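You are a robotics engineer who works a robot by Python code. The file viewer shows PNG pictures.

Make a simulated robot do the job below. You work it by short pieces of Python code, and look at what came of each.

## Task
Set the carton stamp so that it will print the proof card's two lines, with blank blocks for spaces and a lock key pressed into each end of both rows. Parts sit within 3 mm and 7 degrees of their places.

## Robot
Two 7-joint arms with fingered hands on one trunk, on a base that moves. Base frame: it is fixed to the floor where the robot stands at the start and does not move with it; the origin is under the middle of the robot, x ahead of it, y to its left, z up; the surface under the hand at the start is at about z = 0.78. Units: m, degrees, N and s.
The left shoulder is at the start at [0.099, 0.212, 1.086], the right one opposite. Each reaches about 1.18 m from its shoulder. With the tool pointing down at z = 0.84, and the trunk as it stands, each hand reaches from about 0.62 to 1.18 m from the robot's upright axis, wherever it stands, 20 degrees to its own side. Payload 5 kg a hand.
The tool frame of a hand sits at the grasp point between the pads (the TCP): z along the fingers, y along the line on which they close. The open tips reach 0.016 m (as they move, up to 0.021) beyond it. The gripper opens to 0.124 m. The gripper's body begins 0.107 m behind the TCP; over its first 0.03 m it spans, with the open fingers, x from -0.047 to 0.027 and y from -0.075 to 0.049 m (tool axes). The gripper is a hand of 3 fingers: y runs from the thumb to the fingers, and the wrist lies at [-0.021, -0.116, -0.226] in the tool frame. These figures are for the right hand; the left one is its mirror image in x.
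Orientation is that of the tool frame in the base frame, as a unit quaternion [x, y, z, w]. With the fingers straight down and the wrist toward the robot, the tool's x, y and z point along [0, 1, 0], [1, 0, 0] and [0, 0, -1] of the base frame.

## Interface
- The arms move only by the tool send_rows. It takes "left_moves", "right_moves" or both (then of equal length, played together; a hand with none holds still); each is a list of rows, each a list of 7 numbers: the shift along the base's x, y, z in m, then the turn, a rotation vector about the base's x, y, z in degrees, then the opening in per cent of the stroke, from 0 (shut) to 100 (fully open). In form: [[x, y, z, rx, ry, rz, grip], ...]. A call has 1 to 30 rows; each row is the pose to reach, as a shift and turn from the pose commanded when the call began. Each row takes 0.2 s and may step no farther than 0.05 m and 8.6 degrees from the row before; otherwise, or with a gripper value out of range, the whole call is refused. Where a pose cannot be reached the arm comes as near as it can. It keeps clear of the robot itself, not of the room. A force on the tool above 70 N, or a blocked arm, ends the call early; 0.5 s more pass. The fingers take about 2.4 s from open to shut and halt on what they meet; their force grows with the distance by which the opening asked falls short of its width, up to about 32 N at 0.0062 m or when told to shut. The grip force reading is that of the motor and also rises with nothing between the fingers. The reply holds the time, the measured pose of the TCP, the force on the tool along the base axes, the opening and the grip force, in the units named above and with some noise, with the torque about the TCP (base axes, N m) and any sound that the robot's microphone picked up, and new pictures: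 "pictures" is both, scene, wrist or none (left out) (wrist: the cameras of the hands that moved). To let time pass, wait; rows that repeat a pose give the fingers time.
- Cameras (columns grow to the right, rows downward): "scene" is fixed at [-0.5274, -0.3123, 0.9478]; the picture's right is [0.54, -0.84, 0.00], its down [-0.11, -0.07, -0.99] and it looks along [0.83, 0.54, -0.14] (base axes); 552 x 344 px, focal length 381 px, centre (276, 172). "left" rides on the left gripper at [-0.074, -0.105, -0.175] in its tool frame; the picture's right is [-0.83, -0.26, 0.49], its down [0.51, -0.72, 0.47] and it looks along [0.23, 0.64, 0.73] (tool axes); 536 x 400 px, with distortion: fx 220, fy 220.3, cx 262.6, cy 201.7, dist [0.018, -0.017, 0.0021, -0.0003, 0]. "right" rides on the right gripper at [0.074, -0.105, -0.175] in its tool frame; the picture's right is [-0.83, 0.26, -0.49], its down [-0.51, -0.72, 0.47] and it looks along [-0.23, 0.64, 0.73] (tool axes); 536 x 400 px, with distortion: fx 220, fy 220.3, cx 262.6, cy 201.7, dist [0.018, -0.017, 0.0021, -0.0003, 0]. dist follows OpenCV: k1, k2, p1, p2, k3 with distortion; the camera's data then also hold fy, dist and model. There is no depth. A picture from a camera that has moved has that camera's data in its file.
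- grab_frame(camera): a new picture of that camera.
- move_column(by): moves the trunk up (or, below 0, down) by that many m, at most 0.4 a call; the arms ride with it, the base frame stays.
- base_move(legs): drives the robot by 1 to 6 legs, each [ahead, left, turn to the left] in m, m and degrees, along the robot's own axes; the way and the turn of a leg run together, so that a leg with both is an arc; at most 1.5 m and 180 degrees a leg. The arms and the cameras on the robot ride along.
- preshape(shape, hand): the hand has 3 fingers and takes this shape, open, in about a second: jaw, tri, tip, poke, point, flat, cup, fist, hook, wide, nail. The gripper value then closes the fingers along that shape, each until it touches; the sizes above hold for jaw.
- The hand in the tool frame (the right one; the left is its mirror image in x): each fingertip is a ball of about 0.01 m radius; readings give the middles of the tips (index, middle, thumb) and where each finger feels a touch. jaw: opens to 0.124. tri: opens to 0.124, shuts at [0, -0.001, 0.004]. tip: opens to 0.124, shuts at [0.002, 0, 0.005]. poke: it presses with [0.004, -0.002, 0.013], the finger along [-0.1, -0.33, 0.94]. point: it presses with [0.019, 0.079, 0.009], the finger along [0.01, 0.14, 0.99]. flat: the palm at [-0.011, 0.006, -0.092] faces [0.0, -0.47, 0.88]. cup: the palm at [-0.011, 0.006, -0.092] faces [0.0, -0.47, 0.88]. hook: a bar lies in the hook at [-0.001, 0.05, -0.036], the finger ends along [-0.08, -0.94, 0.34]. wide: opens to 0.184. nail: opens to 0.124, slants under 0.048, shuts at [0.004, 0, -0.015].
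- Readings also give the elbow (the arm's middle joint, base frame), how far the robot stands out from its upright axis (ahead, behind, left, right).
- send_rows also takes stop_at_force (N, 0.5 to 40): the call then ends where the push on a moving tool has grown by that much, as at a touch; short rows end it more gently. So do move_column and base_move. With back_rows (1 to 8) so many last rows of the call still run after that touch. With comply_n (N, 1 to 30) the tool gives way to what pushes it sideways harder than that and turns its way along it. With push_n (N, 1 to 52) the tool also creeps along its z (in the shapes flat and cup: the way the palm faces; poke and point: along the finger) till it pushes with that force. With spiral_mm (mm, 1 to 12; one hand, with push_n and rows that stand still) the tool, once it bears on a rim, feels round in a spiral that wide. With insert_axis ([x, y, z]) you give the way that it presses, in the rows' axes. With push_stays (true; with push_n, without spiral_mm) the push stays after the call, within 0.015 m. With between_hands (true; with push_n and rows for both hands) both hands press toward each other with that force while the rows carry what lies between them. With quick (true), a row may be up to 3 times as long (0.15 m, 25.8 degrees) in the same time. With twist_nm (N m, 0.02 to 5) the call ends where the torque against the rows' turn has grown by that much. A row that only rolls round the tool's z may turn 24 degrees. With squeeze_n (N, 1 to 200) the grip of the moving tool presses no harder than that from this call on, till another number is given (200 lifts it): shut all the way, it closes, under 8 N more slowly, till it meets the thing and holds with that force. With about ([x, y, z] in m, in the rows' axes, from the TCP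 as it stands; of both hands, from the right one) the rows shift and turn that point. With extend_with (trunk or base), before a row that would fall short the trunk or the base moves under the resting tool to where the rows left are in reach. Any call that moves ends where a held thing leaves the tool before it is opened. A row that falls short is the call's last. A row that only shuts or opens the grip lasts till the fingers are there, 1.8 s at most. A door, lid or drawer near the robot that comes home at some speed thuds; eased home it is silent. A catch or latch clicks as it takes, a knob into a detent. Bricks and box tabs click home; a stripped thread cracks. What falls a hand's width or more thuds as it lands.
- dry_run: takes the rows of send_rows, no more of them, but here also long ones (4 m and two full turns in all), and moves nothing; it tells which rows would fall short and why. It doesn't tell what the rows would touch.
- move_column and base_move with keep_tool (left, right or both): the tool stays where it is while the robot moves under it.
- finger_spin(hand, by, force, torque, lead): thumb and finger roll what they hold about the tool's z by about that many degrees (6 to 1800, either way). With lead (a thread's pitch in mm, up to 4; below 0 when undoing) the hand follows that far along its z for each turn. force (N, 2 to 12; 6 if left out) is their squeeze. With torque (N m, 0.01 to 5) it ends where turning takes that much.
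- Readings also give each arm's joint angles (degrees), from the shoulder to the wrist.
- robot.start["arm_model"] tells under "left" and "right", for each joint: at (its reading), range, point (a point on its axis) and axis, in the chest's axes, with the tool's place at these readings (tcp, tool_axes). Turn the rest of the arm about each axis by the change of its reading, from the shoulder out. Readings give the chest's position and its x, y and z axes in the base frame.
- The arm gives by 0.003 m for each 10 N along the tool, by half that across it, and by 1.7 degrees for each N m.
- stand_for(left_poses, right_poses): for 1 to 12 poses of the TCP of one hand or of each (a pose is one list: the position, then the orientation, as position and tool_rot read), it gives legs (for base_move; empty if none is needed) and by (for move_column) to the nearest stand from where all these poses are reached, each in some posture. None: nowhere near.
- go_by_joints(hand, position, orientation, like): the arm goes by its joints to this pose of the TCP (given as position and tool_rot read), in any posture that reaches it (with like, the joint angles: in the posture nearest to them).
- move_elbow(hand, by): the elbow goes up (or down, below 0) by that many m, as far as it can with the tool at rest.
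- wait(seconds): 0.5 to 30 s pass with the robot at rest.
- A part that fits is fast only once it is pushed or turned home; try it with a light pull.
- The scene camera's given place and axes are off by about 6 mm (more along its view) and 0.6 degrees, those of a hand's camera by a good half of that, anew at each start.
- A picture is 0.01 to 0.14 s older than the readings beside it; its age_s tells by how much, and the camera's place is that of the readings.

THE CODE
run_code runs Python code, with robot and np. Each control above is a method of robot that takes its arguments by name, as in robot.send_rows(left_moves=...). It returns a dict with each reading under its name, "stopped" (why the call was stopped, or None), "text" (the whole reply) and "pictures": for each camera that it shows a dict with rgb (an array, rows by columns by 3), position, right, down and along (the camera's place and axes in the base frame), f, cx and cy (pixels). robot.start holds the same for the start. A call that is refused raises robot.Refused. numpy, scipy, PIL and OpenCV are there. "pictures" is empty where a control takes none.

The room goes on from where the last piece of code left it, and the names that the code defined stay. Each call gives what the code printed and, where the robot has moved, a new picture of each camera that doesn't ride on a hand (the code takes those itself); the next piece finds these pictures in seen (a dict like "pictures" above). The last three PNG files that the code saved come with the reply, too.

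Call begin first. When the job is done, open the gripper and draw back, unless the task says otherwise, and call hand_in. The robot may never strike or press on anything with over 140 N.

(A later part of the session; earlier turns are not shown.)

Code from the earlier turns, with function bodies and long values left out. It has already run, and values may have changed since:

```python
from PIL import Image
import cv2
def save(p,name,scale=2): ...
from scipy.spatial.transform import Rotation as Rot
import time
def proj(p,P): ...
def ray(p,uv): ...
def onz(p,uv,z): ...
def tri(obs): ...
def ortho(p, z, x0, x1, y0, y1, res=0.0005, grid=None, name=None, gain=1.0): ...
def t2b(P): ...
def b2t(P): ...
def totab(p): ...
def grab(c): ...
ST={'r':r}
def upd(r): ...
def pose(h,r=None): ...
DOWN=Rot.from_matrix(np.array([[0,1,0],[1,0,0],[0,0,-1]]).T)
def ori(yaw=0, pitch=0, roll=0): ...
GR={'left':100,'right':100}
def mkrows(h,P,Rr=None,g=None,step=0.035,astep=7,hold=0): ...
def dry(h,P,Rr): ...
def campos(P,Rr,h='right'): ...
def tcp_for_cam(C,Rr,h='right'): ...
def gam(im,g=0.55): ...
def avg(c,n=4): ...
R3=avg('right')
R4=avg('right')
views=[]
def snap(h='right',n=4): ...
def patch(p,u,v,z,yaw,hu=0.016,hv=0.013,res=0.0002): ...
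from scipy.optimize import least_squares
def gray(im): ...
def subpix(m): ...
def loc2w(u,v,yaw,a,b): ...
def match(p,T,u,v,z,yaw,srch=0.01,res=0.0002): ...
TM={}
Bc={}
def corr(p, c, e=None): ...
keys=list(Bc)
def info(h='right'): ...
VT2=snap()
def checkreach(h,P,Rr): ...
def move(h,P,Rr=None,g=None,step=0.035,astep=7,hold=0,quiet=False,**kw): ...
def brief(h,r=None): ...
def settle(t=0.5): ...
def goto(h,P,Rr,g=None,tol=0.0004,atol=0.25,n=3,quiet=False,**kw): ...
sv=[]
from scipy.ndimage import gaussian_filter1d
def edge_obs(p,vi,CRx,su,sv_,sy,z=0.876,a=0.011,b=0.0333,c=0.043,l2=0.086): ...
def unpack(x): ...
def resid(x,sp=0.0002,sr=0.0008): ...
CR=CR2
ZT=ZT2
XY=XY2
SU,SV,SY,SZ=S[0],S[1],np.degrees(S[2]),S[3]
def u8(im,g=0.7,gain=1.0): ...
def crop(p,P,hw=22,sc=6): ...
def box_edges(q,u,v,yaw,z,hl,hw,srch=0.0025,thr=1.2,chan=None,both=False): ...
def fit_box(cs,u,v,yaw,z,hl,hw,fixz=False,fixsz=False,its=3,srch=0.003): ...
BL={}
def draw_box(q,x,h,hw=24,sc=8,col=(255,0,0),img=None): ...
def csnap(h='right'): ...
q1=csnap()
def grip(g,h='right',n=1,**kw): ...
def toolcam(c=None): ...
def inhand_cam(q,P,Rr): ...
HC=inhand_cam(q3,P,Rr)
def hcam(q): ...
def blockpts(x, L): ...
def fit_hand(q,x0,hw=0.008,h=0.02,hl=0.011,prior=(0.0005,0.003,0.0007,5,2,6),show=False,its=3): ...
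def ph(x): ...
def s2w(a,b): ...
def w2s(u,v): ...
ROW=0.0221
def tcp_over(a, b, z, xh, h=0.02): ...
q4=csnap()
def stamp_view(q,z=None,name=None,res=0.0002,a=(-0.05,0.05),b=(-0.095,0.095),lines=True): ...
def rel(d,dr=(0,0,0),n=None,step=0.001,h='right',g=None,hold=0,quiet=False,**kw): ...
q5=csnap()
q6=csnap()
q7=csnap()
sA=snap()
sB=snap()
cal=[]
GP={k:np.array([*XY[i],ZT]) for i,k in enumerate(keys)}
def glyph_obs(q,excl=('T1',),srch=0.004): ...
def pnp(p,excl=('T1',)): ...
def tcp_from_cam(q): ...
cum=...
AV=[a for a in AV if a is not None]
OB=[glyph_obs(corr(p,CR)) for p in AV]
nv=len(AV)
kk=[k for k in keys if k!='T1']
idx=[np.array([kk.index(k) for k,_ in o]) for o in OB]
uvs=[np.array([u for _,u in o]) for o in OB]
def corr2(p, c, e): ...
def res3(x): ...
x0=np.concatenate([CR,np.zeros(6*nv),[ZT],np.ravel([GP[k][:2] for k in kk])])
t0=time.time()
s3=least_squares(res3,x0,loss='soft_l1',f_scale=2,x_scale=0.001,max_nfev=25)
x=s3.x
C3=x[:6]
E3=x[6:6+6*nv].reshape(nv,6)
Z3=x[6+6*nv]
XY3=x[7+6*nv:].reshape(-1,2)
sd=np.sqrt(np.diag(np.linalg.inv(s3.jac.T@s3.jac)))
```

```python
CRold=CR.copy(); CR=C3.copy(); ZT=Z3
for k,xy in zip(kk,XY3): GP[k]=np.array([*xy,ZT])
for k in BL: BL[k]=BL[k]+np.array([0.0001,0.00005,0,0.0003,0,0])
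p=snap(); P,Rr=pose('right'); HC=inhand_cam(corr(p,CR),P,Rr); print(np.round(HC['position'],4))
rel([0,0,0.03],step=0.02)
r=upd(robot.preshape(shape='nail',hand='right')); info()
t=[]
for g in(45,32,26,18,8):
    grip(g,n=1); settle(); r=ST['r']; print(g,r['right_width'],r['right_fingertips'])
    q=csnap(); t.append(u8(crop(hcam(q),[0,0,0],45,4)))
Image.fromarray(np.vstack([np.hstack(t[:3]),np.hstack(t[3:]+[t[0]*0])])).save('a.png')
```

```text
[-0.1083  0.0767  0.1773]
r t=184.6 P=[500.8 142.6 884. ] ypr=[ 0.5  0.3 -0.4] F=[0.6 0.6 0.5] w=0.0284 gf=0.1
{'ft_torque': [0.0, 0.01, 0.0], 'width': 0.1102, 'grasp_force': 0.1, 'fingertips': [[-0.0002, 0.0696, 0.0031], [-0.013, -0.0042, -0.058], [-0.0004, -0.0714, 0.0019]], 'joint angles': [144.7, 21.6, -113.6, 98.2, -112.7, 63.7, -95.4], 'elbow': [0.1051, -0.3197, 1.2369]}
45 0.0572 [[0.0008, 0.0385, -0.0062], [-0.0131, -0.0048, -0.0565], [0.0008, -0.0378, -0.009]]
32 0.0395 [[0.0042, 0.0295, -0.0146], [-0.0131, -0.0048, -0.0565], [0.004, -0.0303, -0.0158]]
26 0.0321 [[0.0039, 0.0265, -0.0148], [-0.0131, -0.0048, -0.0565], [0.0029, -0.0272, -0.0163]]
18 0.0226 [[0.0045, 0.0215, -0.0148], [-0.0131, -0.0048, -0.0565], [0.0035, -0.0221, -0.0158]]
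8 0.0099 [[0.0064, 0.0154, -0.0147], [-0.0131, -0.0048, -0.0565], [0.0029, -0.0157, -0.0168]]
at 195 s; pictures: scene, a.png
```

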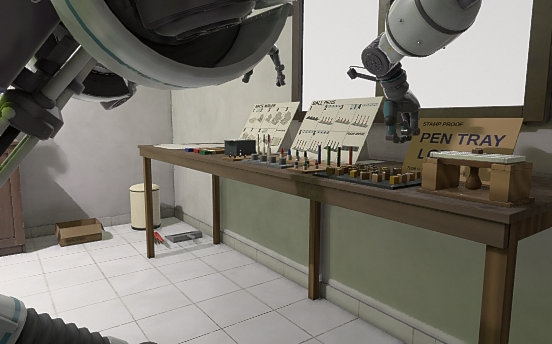

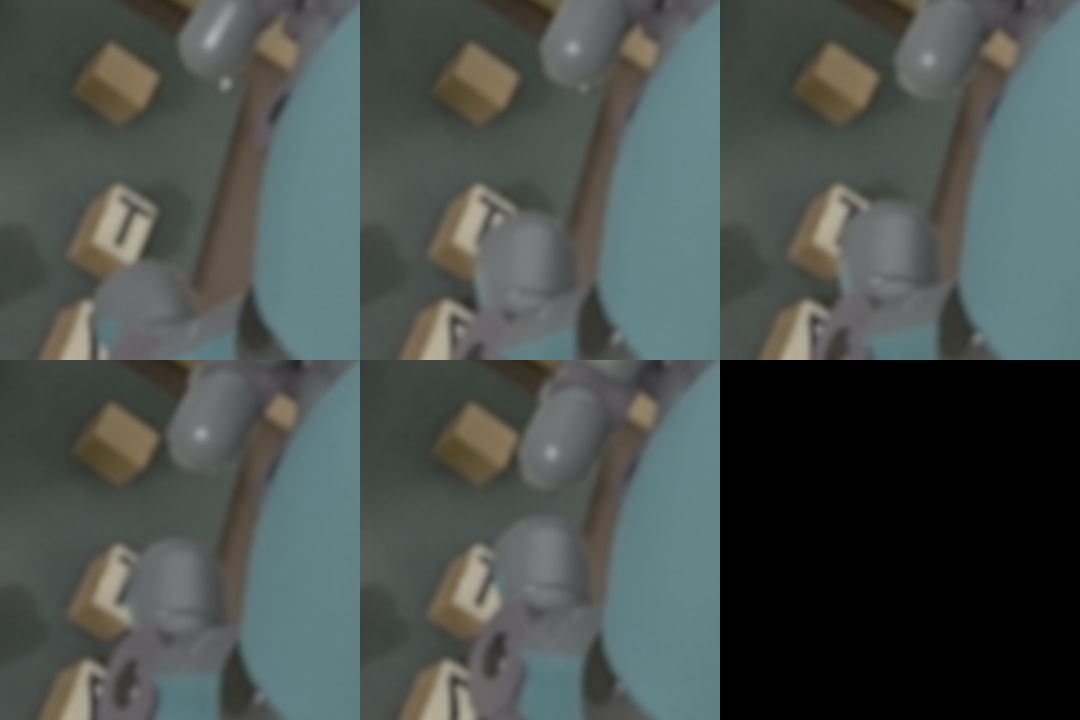

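```python
CMD={}
def resync(h='right'):
    P,Rr=pose(h); CMD[h]=[P.copy(),Rr,0.0007**2]
resync('right'); resync('left')
def extra_print(r):
    extra=[l for l in r['text'].split('\n') if l.strip() and not any(l.startswith(s) for s in ['time_s','left_','right_','trunk travel','robot x','stands out','chest ','right joints allow','left joints allow','stopped in row'])]
    if extra: print('  >>',' | '.join(extra))
def path_rows(h,wps,g=None,step=0.035,astep=7,hold=0):
    P0,R0_,_=CMD[h]; g=GR[h] if g is None else g
    rows=[]; Pa,Ra=P0,R0_
    for P,Rr in wps:
        P=Pa if P is None else np.asarray(P,float); Rr=Ra if Rr is None else Rr
        rv=(Rr*Ra.inv()).as_rotvec()
        n=max(1,int(np.ceil(np.linalg.norm(P-Pa)/step-1e-6)),int(np.ceil(np.degrees(np.linalg.norm(rv))/astep)))
        for i in range(1,n+1):
            Pi=Pa+(P-Pa)*i/n; Ri=Rot.from_rotvec(rv*i/n)*Ra
            rows.append([float(t) for t in [*t2b(Pi-P0),*t2b((Ri*R0_.inv()).as_rotvec(degrees=True)),g]])
        Pa,Ra=P,Rr
    return rows+[rows[-1]]*hold,Pa,Ra
def mv(P=None,Rr=None,g=None,h='right',step=0.035,astep=7,hold=0,st=0.5,free=True,quiet=True,check=True,via=(),**kw):
    rows,Pe,Re=path_rows(h,list(via)+[(P,Rr)],g,step,astep,hold)
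    if len(rows)>30: raise Exception('too many rows %d'%len(rows))
    big=np.linalg.norm(Pe-CMD[h][0])>0.02 or (Re*CMD[h][1].inv()).magnitude()>0.1
    if check and big:
        t=robot.dry_run(**{h+'_moves':rows})['text']
        if not t.startswith('every row'): raise Exception(t)
    P0=CMD[h][0].copy()
    r=upd(robot.send_rows(**{h+'_moves':rows},**kw)); GR[h]=rows[-1][6]; extra_print(r)
    stopped=r['stopped']; ST['Fstop']=b2t(r[h+'_force'])
    if st: settle(st)
    Pm,Rm=pose(h)
    if stopped:
        d=Pe-P0; d/=np.linalg.norm(d)+1e-12
        CMD[h]=[P0+d*((Pm-P0)@d),CMD[h][1] if not big else Rm,0.001**2]
        if 'measured one' in stopped: resync(h)
    else:
        var=CMD[h][2]+0.00012**2
        if st and free:
            k=var/(var+0.0007**2); ST['dev']=(Pm-Pe,(Rm*Re.inv()).as_rotvec(degrees=True))
            Pe=Pe+k*(Pm-Pe); var*=1-k
            Re=Rot.from_rotvec(0.35*(Rm*Re.inv()).as_rotvec())*Re
        CMD[h]=[Pe,Re,var]
    if not quiet or stopped: print(brief(h),'STOPPED '+stopped[:60] if stopped else '')
    return stopped
def rel(d,h='right',step=0.001,**kw): return mv(CMD[h][0]+np.asarray(d,float),None,h=h,step=step,**kw)
def force(h='right'):
    r=ST['r']; return b2t(r.get(h+'_mean force',r[h+'_force']))
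def bp(x): return np.round(x*[1000,1000,1,1000,2000,2000],1)
b=BL['O']
grip(26)
mv([b[0],b[1],0.85],ori(b[2]),quiet=False); print(ST['dev'])
mv([b[0],b[1],0.81],ori(b[2]),quiet=False); print(ST['dev'])
mv([b[0],b[1],0.788],ori(b[2]),step=0.003,stop_at_force=3,quiet=False); print(ST['dev']); info()
q1=csnap(); Image.fromarray(u8(crop(hcam(q1),[0,0,0],50,7))).save('a.png')
```

```text
r t=197.5 P=[436.5 208.  851.8] ypr=[-30.5  -0.2  -0.1] F=[-0.1  0.3 -0.2] w=0.0327 gf=0.1 
(array([-0.00198928, -0.0002316 ,  0.0018    ]), array([-0.17558838, -0.14733718, -0.48459578]))
r t=198.8 P=[439.1 208.4 809.8] ypr=[-29.9  -0.    0.1] F=[ 0.   0.3 -0.2] w=0.0327 gf=0.1 
(array([ 0.00062493,  0.00018781, -0.0002    ]), array([ 0.07368154, -0.08780963,  0.13230284]))
r t=201.1 P=[439.  207.7 796.9] ypr=[-29.9  -0.    0.1] F=[ 0.3 -0.  -0.2] w=0.0324 gf=0.0 STOPPED stopped in row 7 (right hand): the force on the tool changed
(array([ 0.00062493,  0.00018781, -0.0002    ]), array([ 0.07368154, -0.08780963,  0.13230284]))
{'mean force': [0.24, -0.09, -0.23], 'ft_torque': [-0.02, -0.03, 0.0], 'width': 0.0324, 'grasp_force': 0.0, 'fingertips': [[0.0038, 0.0272, -0.0138], [-0.0131, -0.0048, -0.0565], [0.0029, -0.0273, -0.0173]], 'joint angles': [140.0, 7.7, -115.6, 96.8, -111.6, 83.2, -57.6], 'elbow': [0.1754, -0.2208, 1.1972]}
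at 201 s; pictures: scene, a.png
```

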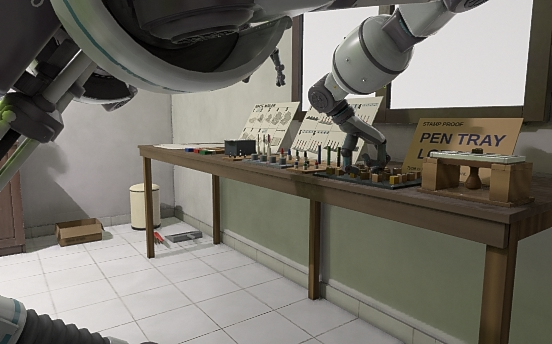

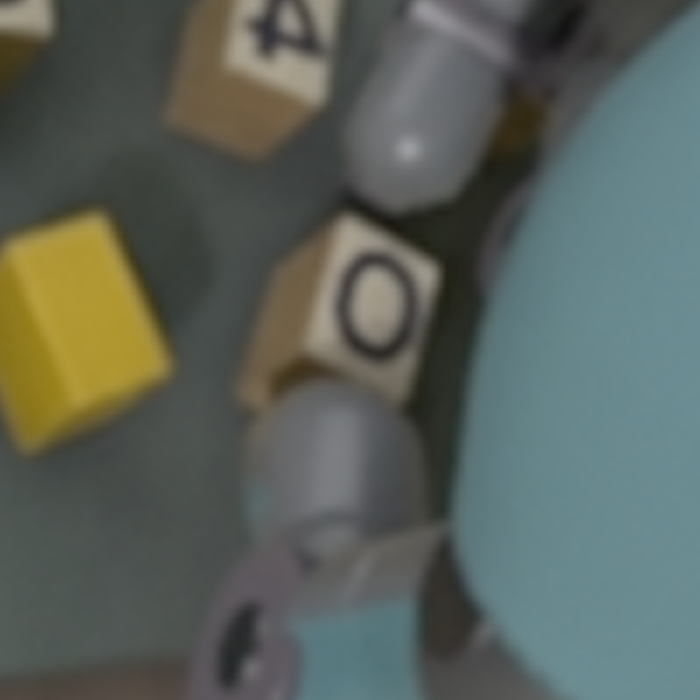

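```python
rel([0,0,0.06],step=0.02)
r=upd(robot.preshape(shape='tip',hand='right')); grip(22); settle(); info()
def rect_dist(p,x):
    a,b=loc2w(0,0,-x[2],p[0]-x[0],p[1]-x[1]); da=abs(a)-x[4]; db=abs(b)-x[5]
    return np.hypot(max(da,0),max(db,0))+min(max(da,db),0)
def clear(k,present,axis=0,off=0,gap=0.0025,r=0.009):
    x=BL[k]; half=(0.011 if axis==0 else (0.007 if k[0]=='k' else 0.008)); out=[]
    for sg in(1,-1):
        p=loc2w(x[0],x[1],x[2]+90*axis,sg*(half+gap+r),off)
        d=[(rect_dist(p,BL[j])-r,j) for j in present if j!=k]; out.append(min(d))
    return [(round(d*1000,1),j) for d,j in out]
present=[k for k in BL if k!='T1']
for k in present:
    if k in 'FBK3': continue
    print(k,round(BL[k][2]),'long',clear(k,present),'short',clear(k,present,1))
```

```text
{'mean force': [0.0, 0.45, -0.14], 'ft_torque': [0.02, 0.01, 0.02], 'width': 0.0282, 'grasp_force': 0.1, 'fingertips': [[0.0016, 0.0228, 0.0053], [-0.0132, -0.0038, -0.0558], [-0.0008, -0.0253, 0.0038]], 'joint angles': [143.6, 8.8, -112.5, 97.4, -108.1, 85.6, -60.6], 'elbow': [0.1648, -0.2306, 1.2321]}
R 181 long [(np.float64(7.4), 'k2'), (np.float64(37.1), 'L')] short [(np.float64(12.8), 'L'), (np.float64(33.2), 'k2')]
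L 103 long [(np.float64(14.7), 'R'), (np.float64(-0.7), 'k1')] short [(np.float64(-10.3), 'N'), (np.float64(26.8), 'N')]
N 70 long [(np.float64(1.8), 'L'), (np.float64(-9.4), 'P')] short [(np.float64(-1.3), 'K'), (np.float64(-4.0), 'L')]
P -4 long [(np.float64(5.9), 'k1'), (np.float64(4.3), '3')] short [(np.float64(-7.7), 'N'), (np.float64(-1.1), 'B')]
T2 -5 long [(np.float64(14.6), 'b2'), (np.float64(-3.2), '7')] short [(np.float64(24.1), '7'), (np.float64(19.8), '7')]
5 176 long [(np.float64(1.6), 'A'), (np.float64(-1.3), 'K')] short [(np.float64(-2.4), 'E'), (np.float64(24.2), 'k2')]
E 182 long [(np.float64(0.7), 'b1'), (np.float64(-1.1), 'K')] short [(np.float64(-3.7), '3'), (np.float64(-2.3), '5')]
4 -21 long [(np.float64(20.6), 'B'), (np.float64(5.4), 'O')] short [(np.float64(9.7), '3'), (np.float64(3.8), 'Y')]
Y -124 long [(np.float64(13.9), '7'), (np.float64(5.0), '4')] short [(np.float64(22.2), 'T2'), (np.float64(15.5), '2')]
7 -4 long [(np.float64(-3.2), 'T2'), (np.float64(-1.7), 'k4')] short [(np.float64(8.5), 'Y'), (np.float64(20.1), 'k4')]
A -80 long [(np.float64(-2.9), 'b1'), (np.float64(36.7), '5')] short [(np.float64(7.0), '5'), (np.float64(17.1), 'b1')]
O -30 long [(np.float64(7.5), '4'), (np.float64(13.9), 'k3')] short [(np.float64(9.4), 'k3'), (np.float64(8.4), '2')]
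2 77 long [(np.float64(5.1), 'O'), (np.float64(10.1), 'k4')] short [(np.float64(32.4), 'O'), (np.float64(9.7), 'Y')]
b1 -3 long [(np.float64(-0.5), 'E'), (np.float64(18.4), 'A')] short [(np.float64(-3.1), 'A'), (np.float64(18.4), 'k3')]
b2 85 long [(np.float64(30.5), 'F'), (np.float64(31.6), 'T2')] short [(np.float64(16.2), 'T2'), (np.float64(52.7), 'T2')]
k1 80 long [(np.float64(0.5), 'L'), (np.float64(2.3), 'F')] short [(np.float64(6.1), 'P'), (np.float64(23.1), 'F')]
k2 -17 long [(np.float64(10.1), 'R'), (np.float64(14.5), '5')] short [(np.float64(27.0), 'R'), (np.float64(-1.1), 'K')]
k3 17 long [(np.float64(7.2), '3'), (np.float64(17.4), 'O')] short [(np.float64(21.0), 'b1'), (np.float64(6.4), 'O')]
k4 0 long [(np.float64(-2.2), '7'), (np.float64(29.8), '2')] short [(np.float64(8.5), '2'), (np.float64(24.9), '7')]
at 207 s; pictures: scene
```

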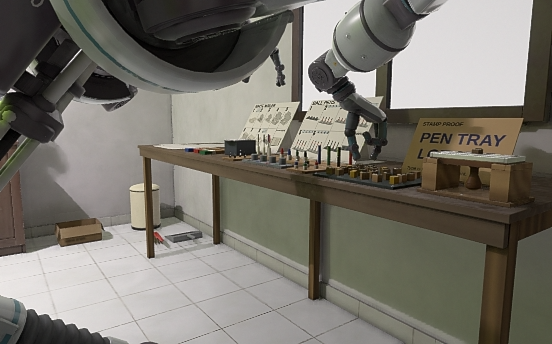

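```python
HANDPOLY=np.array([(330,130),(308,150),(258,212),(243,232),(234,262),(240,288),(272,300),(302,308),(363,258),(470,356),(540,404),(540,190),(440,155)],np.float32)
def in_hand(px,m=3): return cv2.pointPolygonTest(HANDPOLY,(float(px[0]),float(px[1])),True)>-m
PLACED={'T1':(ROW,0.0085)}
def occluded(a,b,cam_s,m=0.0025):
    # stamp-frame point at frame height, camera in the stamp frame (a,b,dz)
    for t in np.linspace(0,0.014,5):
        f=t/cam_s[2]; aa=a+(cam_s[0]-a)*f; bb=b+(cam_s[1]-b)*f
        for pa,pb in PLACED.values():
            if abs(aa-pa)<0.011+m and abs(bb-pb)<0.008+m: return True
    return False
SE=[('a',0.0109,1),('a',-0.0333,1),('a',0.0423,1),('a',-0.0109,-1),('a',0.0333,-1),('a',-0.0423,-1),('b',0.0866,1),('b',-0.0866,-1),('b',0.0787,-1),('b',-0.0787,1)]
def stamp_edges(q,s,srch=0.002,allE=False):
    su,sv_,sy,z=s; out=[]
    cs=np.array([*loc2w(0,0,-sy,q['position'][0]-su,q['position'][1]-sv_),q['position'][2]-z])
    for ei,(ax,off,dr) in enumerate(SE):
        vis=((cs[0] if ax=='a' else cs[1])-off)*dr>0.012
        if vis and not allE and ei not in(6,7): continue
        ts=np.arange(-0.072,0.0721,0.008) if ax=='a' else (np.arange(-0.036,0.0361,0.008) if ei<8 else [-0.027,-0.022,-0.017,0.017,0.022,0.027])
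        for t in ts:
            a,b=(off,t) if ax=='a' else (t,off)
            if occluded(a,b,cs): continue
            u,v=loc2w(su,sv_,sy,a,b); px=proj(q,[u,v,z])
            if not(8<px[0]<528 and 8<px[1]<392) or in_hand(px,5): continue
            ya=sy+(0 if ax=='a' else 90)+(0 if dr>0 else 180)
            im=patch(q,u,v,z,ya,srch+0.0012,0.003 if ax=='a' else 0.002,0.0001)[...,2].mean(1)
            g=gaussian_filter1d(im,2,order=1,mode='nearest'); j=np.argmax(g[12:-12])+12
            if g[j]<0.8 or j in(12,len(g)-13): continue
            w=np.clip(g-0.5*g[j],0,None); w[:max(0,j-12)]=0; w[j+12:]=0; jj=(w*np.arange(len(g))).sum()/w.sum()
            uu,vv=loc2w(u,v,ya,srch+0.0012-jj*0.0001,0)
            out.append((ei,proj(q,[uu,vv,z]),vis))
    return out
def fit_stamp(q,s0=None,zs=0.0005,verbose=False):
    s0=np.array([SU,SV,SY,SZ]) if s0 is None else np.array(s0); s=s0.copy()
    for it in range(2):
        O=stamp_edges(q,s,0.003 if it==0 else 0.0013)
        ei=np.array([o[0] for o in O]); rs=ray(q,np.array([o[1] for o in O])); isa=ei<6; offs=np.array([SE[i][1] for i in ei]); sg=np.array([0.0005 if o[2] else (0.00015 if o[0]<6 else 0.00025) for o in O])
        def f(s):
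            P=q['position']+rs*((s[3]-q['position'][2])/rs[:,2])[:,None]
            a,b=loc2w(0,0,-s[2],P[:,0]-s[0],P[:,1]-s[1])
            return np.concatenate([(np.where(isa,a,b)-offs)/sg,(s-s0)/[0.002,0.002,0.3,zs]])
        so=least_squares(f,s,loss='soft_l1',x_scale=[1e-3,1e-3,1,1e-3]); s=so.x
    if verbose:
        r=so.fun[:len(O)]*sg*1000
        print('   ',{int(e):(int((ei==e).sum()),round(float(np.median(r[ei==e])),2)) for e in np.unique(ei)})
    return s
def uncorr(q,c):
    M2=np.stack([q['right'],q['down'],q['along']],1); M=M2@Rot.from_rotvec(c[3:6]).as_matrix().T
    p=dict(q); p['position']=q['position']-M@c[:3]; p['right'],p['down'],p['along']=M.T; return p
PL=dict(PLACED); PLACED={}
res=[]
for nm,p in [('R3',R3),('R4',R4)]+[('sv%d'%i,v) for i,v in enumerate(sv)]+[('VT2',VT2),('q4',uncorr(q4,CRold)),('q5',uncorr(q5,CRold))]:
    s=fit_stamp(corr(p,CR),[SU,SV,SY,0.875],zs=0.01,verbose=True); print(nm,np.round(s*[1000,1000,1,1000],2)); res.append(s)
print(np.mean(res,0),np.std(res,0))
PLACED=PL
for nm,p in [('q6',uncorr(q6,CRold)),('q7',uncorr(q7,CRold)),('sA',sA),('sB',sB)]:
    s=fit_stamp(corr(p,CR),[SU,SV,SY,0.875],zs=0.01,verbose=True); print(nm,np.round(s*[1000,1000,1,1000],2))
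```

```text
{0: (18, 0.07), 2: (19, 0.01), 3: (19, -0.14), 5: (19, 0.07), 6: (10, -0.04), 7: (1, 0.92)}
R3 [485.3  -66.4   -1.16 874.19]
    {0: (5, 0.07), 2: (6, 0.08), 3: (5, -0.19), 5: (11, 0.03), 6: (10, -0.18), 7: (1, 1.16), 8: (6, 0.29)}
R4 [484.52 -66.1   -1.25 873.75]
    {0: (19, -0.05), 1: (19, -0.04), 2: (19, 0.09), 6: (10, -0.1), 7: (4, 0.54)}
sv0 [484.82 -66.29  -1.11 873.14]
    {0: (19, 0.07), 2: (19, 0.01), 3: (19, -0.18), 5: (19, 0.07), 6: (10, -0.02), 7: (1, 0.97)}
sv1 [484.71 -67.47  -1.17 875.08]
    {0: (19, -0.05), 1: (18, -0.09), 2: (19, 0.07), 5: (16, 0.13), 6: (10, -0.08), 7: (6, 0.15)}
sv2 [484.64 -66.82  -1.29 874.19]
    {0: (19, -0.0), 1: (19, -0.09), 2: (19, 0.09), 6: (10, -0.62), 7: (10, 0.19), 8: (6, 0.38)}
sv3 [486.67 -66.43  -1.15 873.37]
    {0: (19, -0.03), 1: (19, 0.1), 2: (19, -0.0), 5: (19, -0.1), 6: (9, -0.22), 8: (6, 0.09)}
sv4 [486.21 -66.96  -1.06 873.4 ]
    {3: (19, 0.01), 4: (19, 0.01), 5: (19, -0.02), 6: (10, -0.11), 8: (6, 0.07)}
sv5 [484.86 -66.99  -1.28 873.58]
    {3: (19, 0.0), 4: (19, 0.05), 5: (19, -0.06), 6: (5, -0.27), 7: (10, 0.09)}
sv6 [485.43 -66.82  -1.13 873.65]
    {0: (6, -0.03), 1: (8, 0.0), 2: (6, 0.02), 6: (10, -0.18), 8: (6, 0.6)}
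VT2 [485.26 -66.1   -1.24 873.65]
    {0: (6, -0.05), 1: (19, 0.01), 2: (6, 0.03), 6: (10, -0.18), 8: (6, 0.54)}
q4 [485.27 -67.07  -1.21 875.28]
    {0: (5, 0.01), 1: (19, 0.01), 2: (6, 0.0), 6: (10, -0.17), 8: (6, 0.58)}
q5 [485.96 -67.5   -1.15 873.53]
[ 0.48530236 -0.06674597 -1.1841757   0.87390089] [0.00064472 0.00046332 0.06889733 0.00064441]
    {0: (6, 0.01), 1: (19, -0.0), 2: (6, 0.01), 6: (10, -0.17), 8: (6, 0.58)}
q6 [484.05 -66.85  -1.23 873.24]
    {0: (7, 0.01), 1: (19, -0.06), 2: (6, 0.16), 6: (10, -0.32), 7: (5, 0.28), 8: (6, 0.28)}
q7 [485.07 -66.9   -1.32 873.23]
    {0: (16, 0.13), 2: (19, 0.03), 3: (19, -0.22), 5: (19, 0.08), 6: (10, -0.05), 7: (1, 1.02)}
sA [484.45 -67.32  -1.12 873.07]
    {0: (16, -0.02), 1: (19, -0.05), 2: (16, 0.09), 6: (10, -0.13), 7: (5, 0.51)}
sB [486.13 -65.22  -1.18 873.76]
at 207 s; pictures: none, as the robot has not moved
```

```python
SU,SV,SY,SZ=0.4852,-0.0665,-1.18,0.8738
SE=[('a',0.01095,1),('a',-0.0333,1),('a',0.04235,1),('a',-0.011,-1),('a',0.0333,-1),('a',-0.0423,-1),('b',0.0863,1),('b',-0.0863,-1),('b',0.0791,-1),('b',-0.0791,1)]
MOVED={'T1'}
def vloc(h='right'):
    # picture with its camera pose refined on the unmoved type
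    p=snap(h,3); q=corr(p,CR); o=[(k,uv) for k,uv in glyph_obs(q,excl=MOVED) if not in_hand(uv,10)]
    if len(o)<2: return q,len(o)
    X=np.array([GP[k] for k,_ in o]); uv=np.array([u for _,u in o])
    f=lambda e:np.concatenate([(proj(corr2(p,CR,e),X)-uv).ravel()/0.1,e[:3]/0.0006,e[3:]/0.001])
    s=least_squares(f,np.zeros(6),loss='cauchy',f_scale=2,x_scale=0.001)
    return corr2(p,CR,s.x),len(o)
def vsync(q,var=0.0003**2):
    P,H=tcp_from_cam(q); CMD['right']=[P,H*DOWN,var]; return P,H
def yawof(Rr): return (Rr*DOWN.inv()).as_euler('ZYX',degrees=True)[0]
YAW={'now':-30}
def travel(P,yaw,g=None,z=None):
    # go via a safe height, turning the long way round where needed
    P=np.asarray(P,float); P0=CMD['right'][0]; y0=YAW['now']; z=max(P0[2],P[2]) if z is None else z
    n=int(np.ceil(abs(yaw-y0)/100)) or 1
    A=np.array([P0[0],P0[1],z]); B=np.array([P[0],P[1],z])
    for i in range(1,n+1):
        via=[]
        if i==1 and z-P0[2]>0.002: via.append((A,None))
        tgt=A+(B-A)*i/n; Rr=ori(y0+(yaw-y0)*i/n)
        if i==n and z-P[2]>0.002: via.append((tgt,Rr)); tgt=P
        if mv(tgt,Rr,g=g,via=via,st=0.5 if i==n else 0): raise Exception('stopped')
        YAW['now']=y0+(yaw-y0)*i/n
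def hw_of(k): return 0.007 if k[0]=='k' else 0.008
def h_of(k): return 0.0183 if k[0] in 'kb' and len(k)==2 else 0.020
def ztop_of(k): return 0.8058 if k[0] in 'kb' and len(k)==2 else 0.8075
def remeasure(k,q,guess=None,srch=0.003):
    x=BL[k] if guess is None else guess
    y,n,m=fit_box([q],x[0],x[1],x[2],ztop_of(k),0.0111,hw_of(k)+0.00012,fixz=True,fixsz=True,srch=srch)
    return y,n,m
def approach(k,yaw,axis=0,da=-0.0008,db=0.0006,g=None,zsafe=0.85):
    # yaw: rough hand yaw; hover so that the block is in view beside the thumb
    x=BL[k]; ax=x[2]+90*axis; yaw=ax+180*np.round((yaw-ax)/180)
    g=g or (20 if axis==0 else 15)
    du,dv=loc2w(0,0,yaw,da,db)
    travel([x[0]-du,x[1]-dv,ztop_of(k)+0.026],yaw,g=g,z=max(zsafe,CMD['right'][0][2]))
    q,n=vloc(); P,H=vsync(q)
    print(k,'hover',np.round(P*1000,1),np.round(H.as_euler('ZYX',degrees=True),1),'n',n)
    return q,yaw
def descend(k,yaw,da=-0.0008,db=0.0006,dz=0.0015):
    x=BL[k]; du,dv=loc2w(0,0,yaw,da,db); T=np.array([x[0]-du,x[1]-dv,ztop_of(k)+dz])
    mv(T+[0,0,0.02],ori(yaw),st=0)
    stp=mv(T,ori(yaw),step=0.004,stop_at_force=3)
    q,n=vloc(); P,H=tcp_from_cam(q)
    print(' down err',np.round((P-T)*1000,2),'yaw err',round((H.as_euler('ZYX',degrees=True)[0]-yaw+180)%360-180,2),'n',n,'F',np.round(force(),1),ST['r'].get('right_touch'))
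    if not stp and n>=3: vsync(q)
    return stp,q,P
def close_lift(k,P,sq=10,axis=0,lift=0.03):
    grip(0,n=2,squeeze_n=sq); settle(); r=ST['r']; print(' grip',r['right_width'],r['right_grasp_force'],r.get('right_touch'),r['right_fingertips'])
    rel([0,0,lift],step=0.008)
    q=csnap(); hl,hw=(0.011,hw_of(k)) if axis==0 else (hw_of(k),0.011)
    x,n,e,im=fit_hand(q,[0,0.001,ztop_of(k)-P[2],0,0,0],hw=hw,hl=hl,h=h_of(k),prior=(0.001,0.003,0.0003,5,2,6),show=True)
    print(' in hand',ph(x),n,round(e,2),'w',ST['r']['right_width'])
    return x,im
q,yaw=approach('Y',-124)
y,n,m=remeasure('Y',q); print(bp(y),bp(BL['Y']),n,m)
Image.fromarray(u8(crop(hcam(q),[0,0,-0.02],50,6))).save('a.png')
```

```text
Y hover [480.1 170.9 832.4] [-1.24e+02  1.00e-01 -2.00e-01] n 6
[ 480.5  168.2 -124.6  807.5   22.2   16.2] [ 481.3  169.4 -124.   807.7   21.9   16. ] 3 0.002856997033132136
at 211 s; pictures: scene, a.png
```

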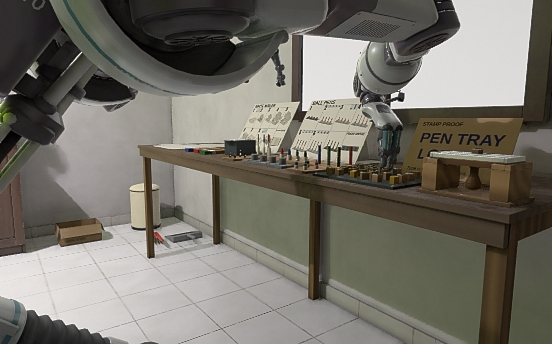

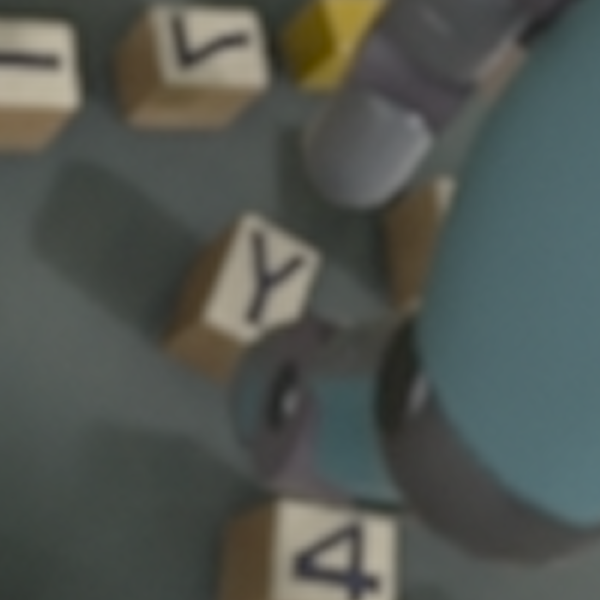

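```python
def remeasure(k,q,axis=0,show=True,upd_=True):
    P,H=tcp_from_cam(q); x=BL[k]; yw=H.as_euler('ZYX',degrees=True)
    c=H.inv().apply(np.array([x[0],x[1],ztop_of(k)])-P)
    dy=(x[2]+90*axis-yw[0]+90)%180-90
    hl,hw=(0.011,hw_of(k)) if axis==0 else (hw_of(k),0.011)
    y,n,e,im=fit_hand(q,[*c,dy,-yw[1],-yw[2]],hw=hw,hl=hl,h=h_of(k),prior=(0.003,0.003,0.00005,5,0.05,0.05),show=show,ctr=c)
    W=P+H.apply(y[:3]); new=np.array([W[0],W[1],x[2]+y[3]-dy,ztop_of(k),0.011,hw_of(k)])
    print(' seen',k,bp(new)[:3],'shift',np.round((new-x)[:3]*[1000,1000,1],1),n,round(e,2))
    if upd_: BL[k]=new
    return im
def fit_hand(q,x0,hw=0.008,h=0.02,hl=0.011,prior=(0.0005,0.003,0.0007,5,2,6),show=False,its=3,ctr=None,edges=(0,1,2,3,4)):
    c=hcam(q); img=np.asarray(c['rgb']).astype(np.float32); x=np.array(x0,float); x0=x.copy()
    E_=[([hl,hw-0.002,0],[hl,-hw+0.002,0],[1,0,0],4),([hl-0.002,-hw,0],[-0.002,-hw,0],[0,-1,0],6),
        ([hl-0.002,hw,-h],[-hl+0.004,hw,-h],[0,0,-1],7),([hl,hw,-0.005],[hl,hw,-h+0.003],[1,0,0],5),([hl-0.002,hw,0],[-hl+0.004,hw,0],[0,0,-1],6)]
    yel=img[...,0]-img[...,2]
    chs=[img[...,0]+0.7*yel]*4+[img[...,1]+img[...,2]]
    for it in range(its):
        O=[]
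        for ei,(A,B,out,n) in enumerate(E_):
            if ei not in edges: continue
            A=np.array(A);B=np.array(B)
            pa,pb=proj(c,blockpts(x,A)),proj(c,blockpts(x,B)); tt=(pb-pa)/np.linalg.norm(pb-pa); nn=np.array([-tt[1],tt[0]])
            if (proj(c,blockpts(x,A+0.002*np.array(out)))-pa)@nn<0: nn=-nn
            for s in np.linspace(0,1,n):
                L=A+(B-A)*s; p0=proj(c,blockpts(x,L)); R_=3.0 if it==0 else 1.6
                if ei in(0,4): R_=min(R_,2.0)
                ds=np.arange(-R_-1,R_+1.01,0.1); prof=0
                for k in(-0.7,0,0.7):
                    pp=(p0+ds[:,None]*nn+k*tt).astype(np.float32)
                    prof=prof+cv2.remap(chs[ei],pp[None,:,0].copy(),pp[None,:,1].copy(),cv2.INTER_CUBIC)[0]
                g=-gaussian_filter1d(prof/3,3,order=1,mode='nearest'); j=np.argmax(g[10:-10])+10
                if j in(10,len(g)-11) or g[j]<0.5: continue
                w=np.clip(g-0.6*g[j],0,None); w[:max(0,j-10)]=0; w[j+10:]=0
                O.append((L,p0+nn*(w*ds).sum()/w.sum(),nn,ei))
        Ls=np.array([o[0] for o in O]); ps=np.array([o[1] for o in O]); ns=np.array([o[2] for o in O]); ws=np.array([[0.35,0.2,0.2,0.25,0.8][o[3]] for o in O])
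        f=lambda x: np.concatenate([((proj(c,blockpts(x,Ls))-ps)*ns).sum(1)/ws,(x-x0)/np.array(prior)])
        s=least_squares(f,x,loss='soft_l1',x_scale=[1e-3]*3+[1]*3); x=s.x
    im=None
    if show:
        sc=8;hw_=24; cc=np.array([0,0,0] if ctr is None else ctr)+[0,0,-0.008]; c0=proj(c,cc); im=u8(crop(c,cc,hw_,sc)).copy()
        for o in O: cv2.circle(im,tuple(np.round((o[1]-c0+hw_)*sc).astype(int)),1,(0,255,0),-1)
        for dz in(0,-h):
            for a,b_ in[(1,1),(1,-1),(-1,-1),(-1,1)]:
                cv2.circle(im,tuple(np.round((proj(c,blockpts(x,np.array([a*hl,b_*hw,dz])))-c0+hw_)*sc).astype(int)),2,(255,0,0),-1)
    return x,len(O),np.sqrt(np.mean((s.fun[:len(O)]*ws)**2)),im
def show(ims,name='a.png',per=3):
    H=max(i.shape[0] for i in ims); ims=[np.pad(i,((0,H-i.shape[0]),(0,2),(0,0))) for i in ims]
    rows=[np.hstack(ims[i:i+per]) for i in range(0,len(ims),per)]; W=max(r.shape[1] for r in rows)
    Image.fromarray(np.vstack([np.pad(r,((0,2),(0,W-r.shape[1]),(0,0))) for r in rows])).save(name)
MOVED.add('Y')
im0=remeasure('Y',q); yaw=BL['Y'][2]
stp,q,P=descend('Y',yaw)
im1=remeasure('Y',q,upd_=False)
ims=[im0,im1]
if not stp:
    xh,im2=close_lift('Y',P); ims.append(im2)
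show(ims)
```

```text
seen Y [ 478.7  169.3 -125.7] shift [-2.6 -0.1 -1.8] 13 0.53
 down err [-0.54 -1.03 -0.1 ] yaw err -0.07 n 6 F [0.3 0.2 0. ] None
 seen Y [ 476.4  169.1 -121.8] shift [-2.3 -0.2  3.9] 11 0.58
 grip 0.0169 10.0 [[0.0017, 0.0118, 0.0052], None, [0.0009, -0.0114, 0.0035]] [[0.0022, 0.0184, 0.0046], [-0.0131, -0.0033, -0.0706], [0.0003, -0.0187, 0.0022]]
 in hand [ 1.7 -3.2 -1.3 13.3 -4.   1.8] 13 0.64 w 0.0169
at 217 s; pictures: scene, a.png
```

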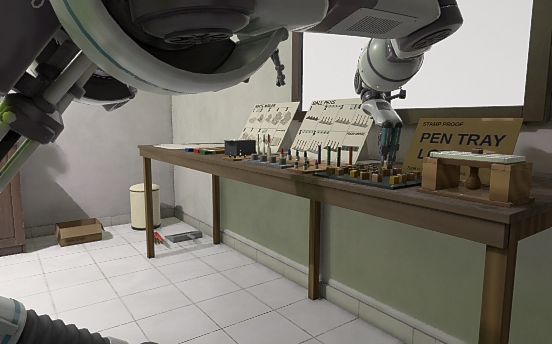

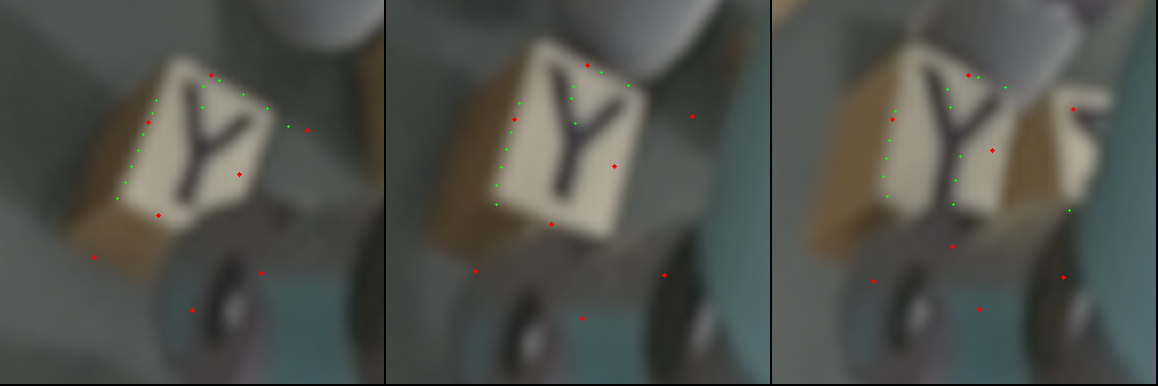

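```python
rel([0,0,-0.0295],step=0.004,stop_at_force=3); grip(22); settle(); rel([0,0,0.06],step=0.015)
travel([0.47,0.14,0.87],0)
q,n=vloc(); vsync(q); print(n)
def locate(k,q,srch=0.008,dyaw=16,guess=None):
    x=BL[k] if guess is None else guess; best=None; sc=[]
    ys=np.arange(-dyaw,dyaw+0.1,2.0)
    for dy in ys:
        u,v,s=match(q,TM[k],x[0],x[1],ZT,x[2]+dy,srch); sc.append((s,u,v,x[2]+dy))
    j=int(np.argmax([s[0] for s in sc])); s,u,v,y=sc[j]
    if 0<j<len(sc)-1:
        a,b,c=sc[j-1][0],s,sc[j+1][0]; y+=2*0.5*(a-c)/(a-2*b+c)
    return np.array([u,v,y,ztop_of(k),0.011,hw_of(k)]),s
for k in keys:
    if k=='T1': continue
    x,s=locate(k,q); print(k,np.round((x-BL[k])[:3]*[1000,1000,1],1),round(s,2))
ortho(q,0.8075,0.40,0.62,0.08,0.39,0.0003,0.02,'a.png',1.3);
```

```text
14
R [-0.1  0.1  0.7] 0.93
L [-0.4  0.3  0. ] 0.93
F [-0.2  0.2  1.4] 0.88
N [-0.3  0.2  0.1] 0.9
P [-0.4  0.3 -0.6] 0.97
B [ 0.1 -0.1 -0.2] 0.92
T2 [-2.1  0.5 -0.3] 0.69
K [-0.2  0.3  0.1] 0.95
5 [-0.1  0.2  0.9] 0.98
E [-0.2  0.4 -0. ] 0.97
3 [-0.1  0.1  0.2] 0.97
4 [-0.3  0.3  0.3] 0.99
Y [ 2.4 -6.   2.9] 0.97
7 [ -8.2   0.9 -16. ] 0.49
A [ 0.3  0.3 -0.4] 0.98
O [-0.1  0.3  0.6] 0.99
2 [-0.1  0.   0.8] 0.99
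at 228 s; pictures: scene, a.png
```

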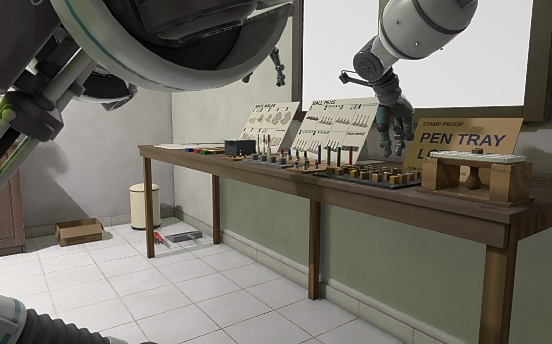

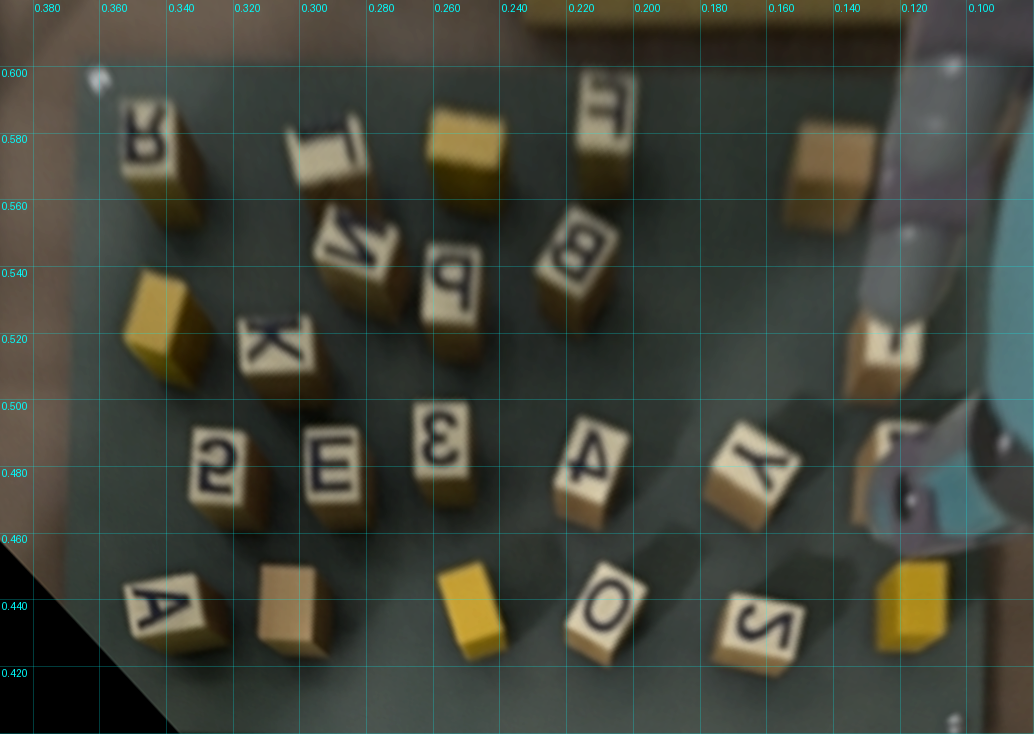

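```python
BL['Y'],s=locate('Y',q)
def pick(k,yaw,axis=0,da=-0.0008,db=0.0006,g=None,sq=10,dz=0.0015,lift=0.03,remeas=True):
    MOVED.add(k)
    q,yaw=approach(k,yaw,axis,da,db,g)
    old=BL[k].copy(); ims=[remeasure(k,q,axis)]
    d=BL[k]-old
    if np.hypot(d[0],d[1])>0.0015 or abs(d[2])>3.5:
        BL[k]=old; show(ims); raise Exception('block not where expected')
    BL[k]=(BL[k]+old)/2 if remeas else old
    yaw+=BL[k][2]-old[2]
    stp,q,P=descend(k,yaw,da,db,dz); YAW['now']=yaw
    if stp:
        show(ims+[u8(crop(hcam(q),[0,0,0],40,5))]); raise Exception('touched on the way down')
    ims.append(remeasure(k,q,axis,upd_=False))
    xh,im=close_lift(k,P,sq,axis,lift); ims.append(im); show(ims)
    return xh
xh=pick('Y',-124)
```

```text
Y hover [480.2 165.2 831.8] [-1.229e+02  2.000e-01  1.000e-01] n 5
 seen Y [ 481.1  163.5 -123.2] shift [ 0.   0.2 -0.4] 23 0.6
 down err [0.76 0.72 0.95] yaw err 0.13 n 5 F [-0.5  0.1  0.3] None
 seen Y [ 481.2  163.4 -122.4] shift [0.1 0.  0.6] 27 0.44
 grip 0.0176 9.7 [[0.0022, 0.0095, 0.0054], None, [0.0, -0.0116, 0.0034]] [[0.0021, 0.0172, 0.005], [-0.0121, -0.0042, -0.0709], [-0.0006, -0.021, 0.0036]]
 in hand [-0.3  0.4 -2.5  1.3 -1.7  0. ] 28 0.31 w 0.0176
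at 240 s; pictures: scene, a.png
```

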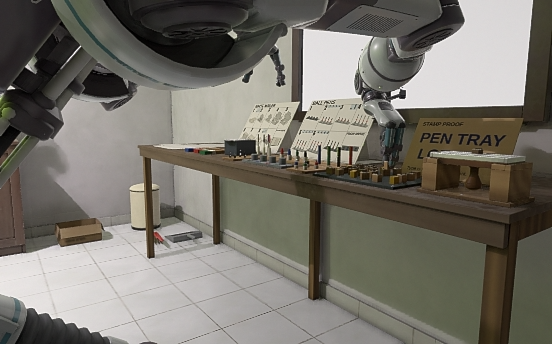

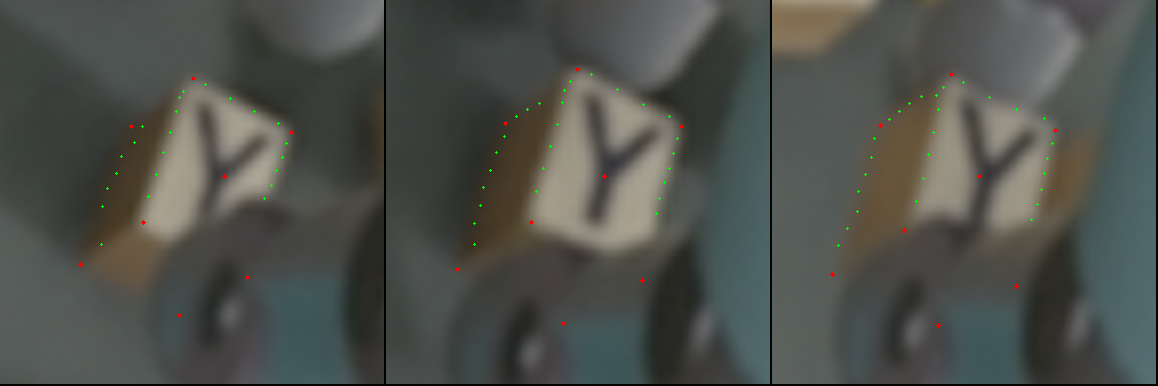

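```python
def sloc(zs=0.0007):
    q=csnap(); s=fit_stamp(q,zs=zs)
    # shift the camera so that the stamp is at its mapped place
    P,H=tcp_from_cam(q); loc=loc2w(0,0,-s[2],P[0]-s[0],P[1]-s[1])
    Pn=np.array([*s2w(*loc),P[2]-s[3]+SZ]); dR=Rot.from_euler('z',SY-s[2],degrees=True)
    q2=dict(q); q2['position']=Pn+dR.apply(q['position']-P)
    for k in['right','down','along']: q2[k]=dR.apply(q[k])
    ST['sfit']=s
    return q2
def bstate(q,xh,h):
    P,H=tcp_from_cam(q); B=P+H.apply(blockpts(xh,np.array([0,0,-h]))); Rb=H*Rot.from_euler('ZYX',xh[3:6],degrees=True)
    e=Rb.as_euler('ZYX',degrees=True); e[0]=(e[0]-SY+90)%180-90
    return np.array([*w2s(B[0],B[1]),B[2]-SZ]),e
def align(k,xh,a,b,hgt,yaw0=0,tol=0.00022,tolb=0.0004,n=4):
    h=h_of(k)
    for i in range(n+1):
        q=sloc(); vsync(q,0.0002**2); B,e=bstate(q,xh,h); err=np.array([a,b,hgt])-B
        print('  align',np.round(B*1000,2),np.round(e,1),'stamp dev',np.round((ST['sfit']-[SU,SV,SY,SZ])*[1000,1000,1,1000],1))
        if (abs(err[0])<tol and abs(err[1])<tolb and abs(err[2])<0.001 and abs(e[0])<0.5) or i==n: break
        P,H=tcp_from_cam(q)
        Rr=ori(SY+yaw0-xh[3]) if (abs(e[0])>0.4 or i==0) else CMD['right'][1]
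        Bw=np.array([*s2w(a,b),SZ+hgt]); Pt=Bw-(Rr*DOWN.inv()).apply(blockpts(xh,np.array([0,0,-h])))
        mv(Pt,Rr,step=0.008,free=False,**({'stop_at_force':3} if hgt<0.015 else {}))
    return q,B,e
def hover(k,xh,a,b,yaw0=0):
    Rr=ori(SY+yaw0-xh[3]); Bw=np.array([*s2w(a,b),SZ+0.02]); Pt=Bw-(Rr*DOWN.inv()).apply(blockpts(xh,np.array([0,0,-h_of(k)])))
    travel(Pt,SY+yaw0-xh[3],z=max(0.925,CMD['right'][0][2]))
    return align(k,xh,a,b,0.02,yaw0,tol=0.0006,tolb=0.0006,n=2)
hover('Y',xh,ROW,0.0605)
q,B,e=align('Y',xh,ROW,0.0605,0.003)
x,n,er,im=fit_hand(q,xh,show=True,prior=(0.001,0.003,0.0003,5,2,6)); print(ph(x),n,er,ST['r']['right_width'])
show([im,stamp_view(q)],per=2)
```

```text
align [20.6  57.65 20.39] [-0.1 -1.8 -0. ] stamp dev [1.  0.3 0.1 0. ]
  align [22.34 59.88 20.2 ] [-0.1 -1.9  0.1] stamp dev [ 0.6  0.7 -0.1 -1.1]
  align [22.86 60.65 19.45] [-0.1 -1.8  0. ] stamp dev [ 1.9 -0.8  0.  -1. ]
  align [22.83 60.64 19.59] [-0.1 -1.8  0. ] stamp dev [ 2.  -0.8  0.  -1.1]
  align [22.49 60.63  3.51] [ 0.4 -1.6 -0.4] stamp dev [ 1.1 -0.4  0.   1.7]
  align [22.4  60.8   2.55] [ 0.4 -1.6 -0.4] stamp dev [ 0.6 -0.3 -0.1  0.3]
  align [21.89 59.78  3.42] [ 0.4 -1.6 -0.4] stamp dev [-0.2 -0.1 -0.1  0.2]
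  align [21.55 61.44  2.56] [ 0.4 -1.5 -0.3] stamp dev [-0.3 -0.5 -0.1  0.2]
[-0.   1.4 -2.5  0.8 -0.9 -0.2] 28 0.28955318077740794 0.0167
at 252 s; pictures: scene, a.png
```

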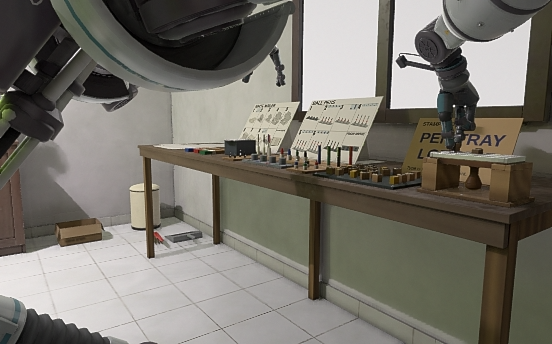

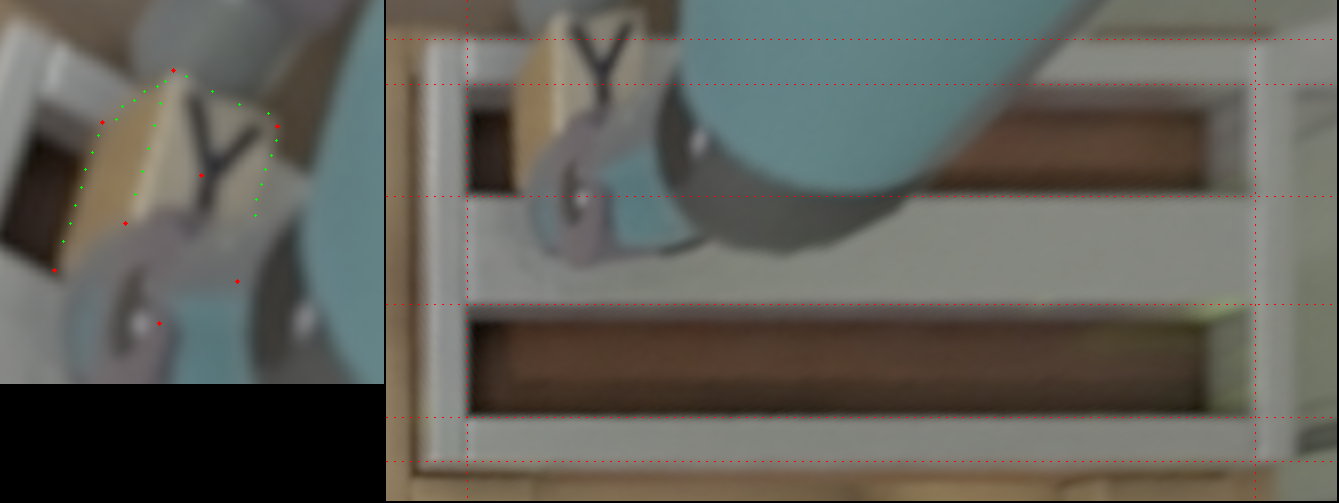

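```python
s=fit_stamp(q,zs=0.0007,verbose=True); print(np.round((s-[SU,SV,SY,SZ])*[1000,1000,1,1000],2))
s=fit_stamp(q,zs=0.01,verbose=True); print(np.round((s-[SU,SV,SY,SZ])*[1000,1000,1,1000],2))
for i in range(3):
    qq=sloc(); print(np.round(bstate(qq,xh,0.02)[0]*1000,2),ph(fit_hand(qq,xh,prior=(0.001,0.003,0.0003,5,2,6))[0]))
info()
stamp_view(q,name='a.png',res=0.0001,a=(-0.05,0.05),b=(0.02,0.095));
```

```text
{0: (5, 0.02), 1: (19, 0.02), 2: (2, -0.35), 6: (6, 0.49), 7: (4, -0.13), 8: (3, -0.08)}
[ 0.   -0.04 -0.   -0.01]
    {0: (5, 0.02), 1: (19, 0.02), 2: (2, -0.35), 6: (6, 0.49), 7: (4, -0.13), 8: (3, -0.08)}
[ 0.   -0.04 -0.   -0.01]
[21.55 61.45  2.6 ] [ 0.   1.5 -2.5  0.1  0.3 -0.6]
[21.55 61.46  2.57] [ 0.   1.5 -2.5  0.4  0.4 -0.4]
[21.58 61.41  2.49] [ 0.   1.6 -2.5  0.3 -0.5 -0.8]
{'mean force': [0.17, 0.05, -0.06], 'ft_torque': [-0.03, 0.0, -0.02], 'width': 0.0167, 'grasp_force': 9.7, 'fingertips': [[0.0031, 0.0171, 0.0056], [-0.012, -0.0031, -0.0707], [0.0006, -0.0195, 0.0032]], 'touch': [[0.0019, 0.0099, 0.005], None, [0.0002, -0.0122, 0.0034]], 'joint angles': [147.5, 36.6, -115.6, 103.6, -113.0, 61.8, -102.6], 'elbow': [0.015, -0.4064, 1.2311]}
at 252 s; pictures: a.png
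```

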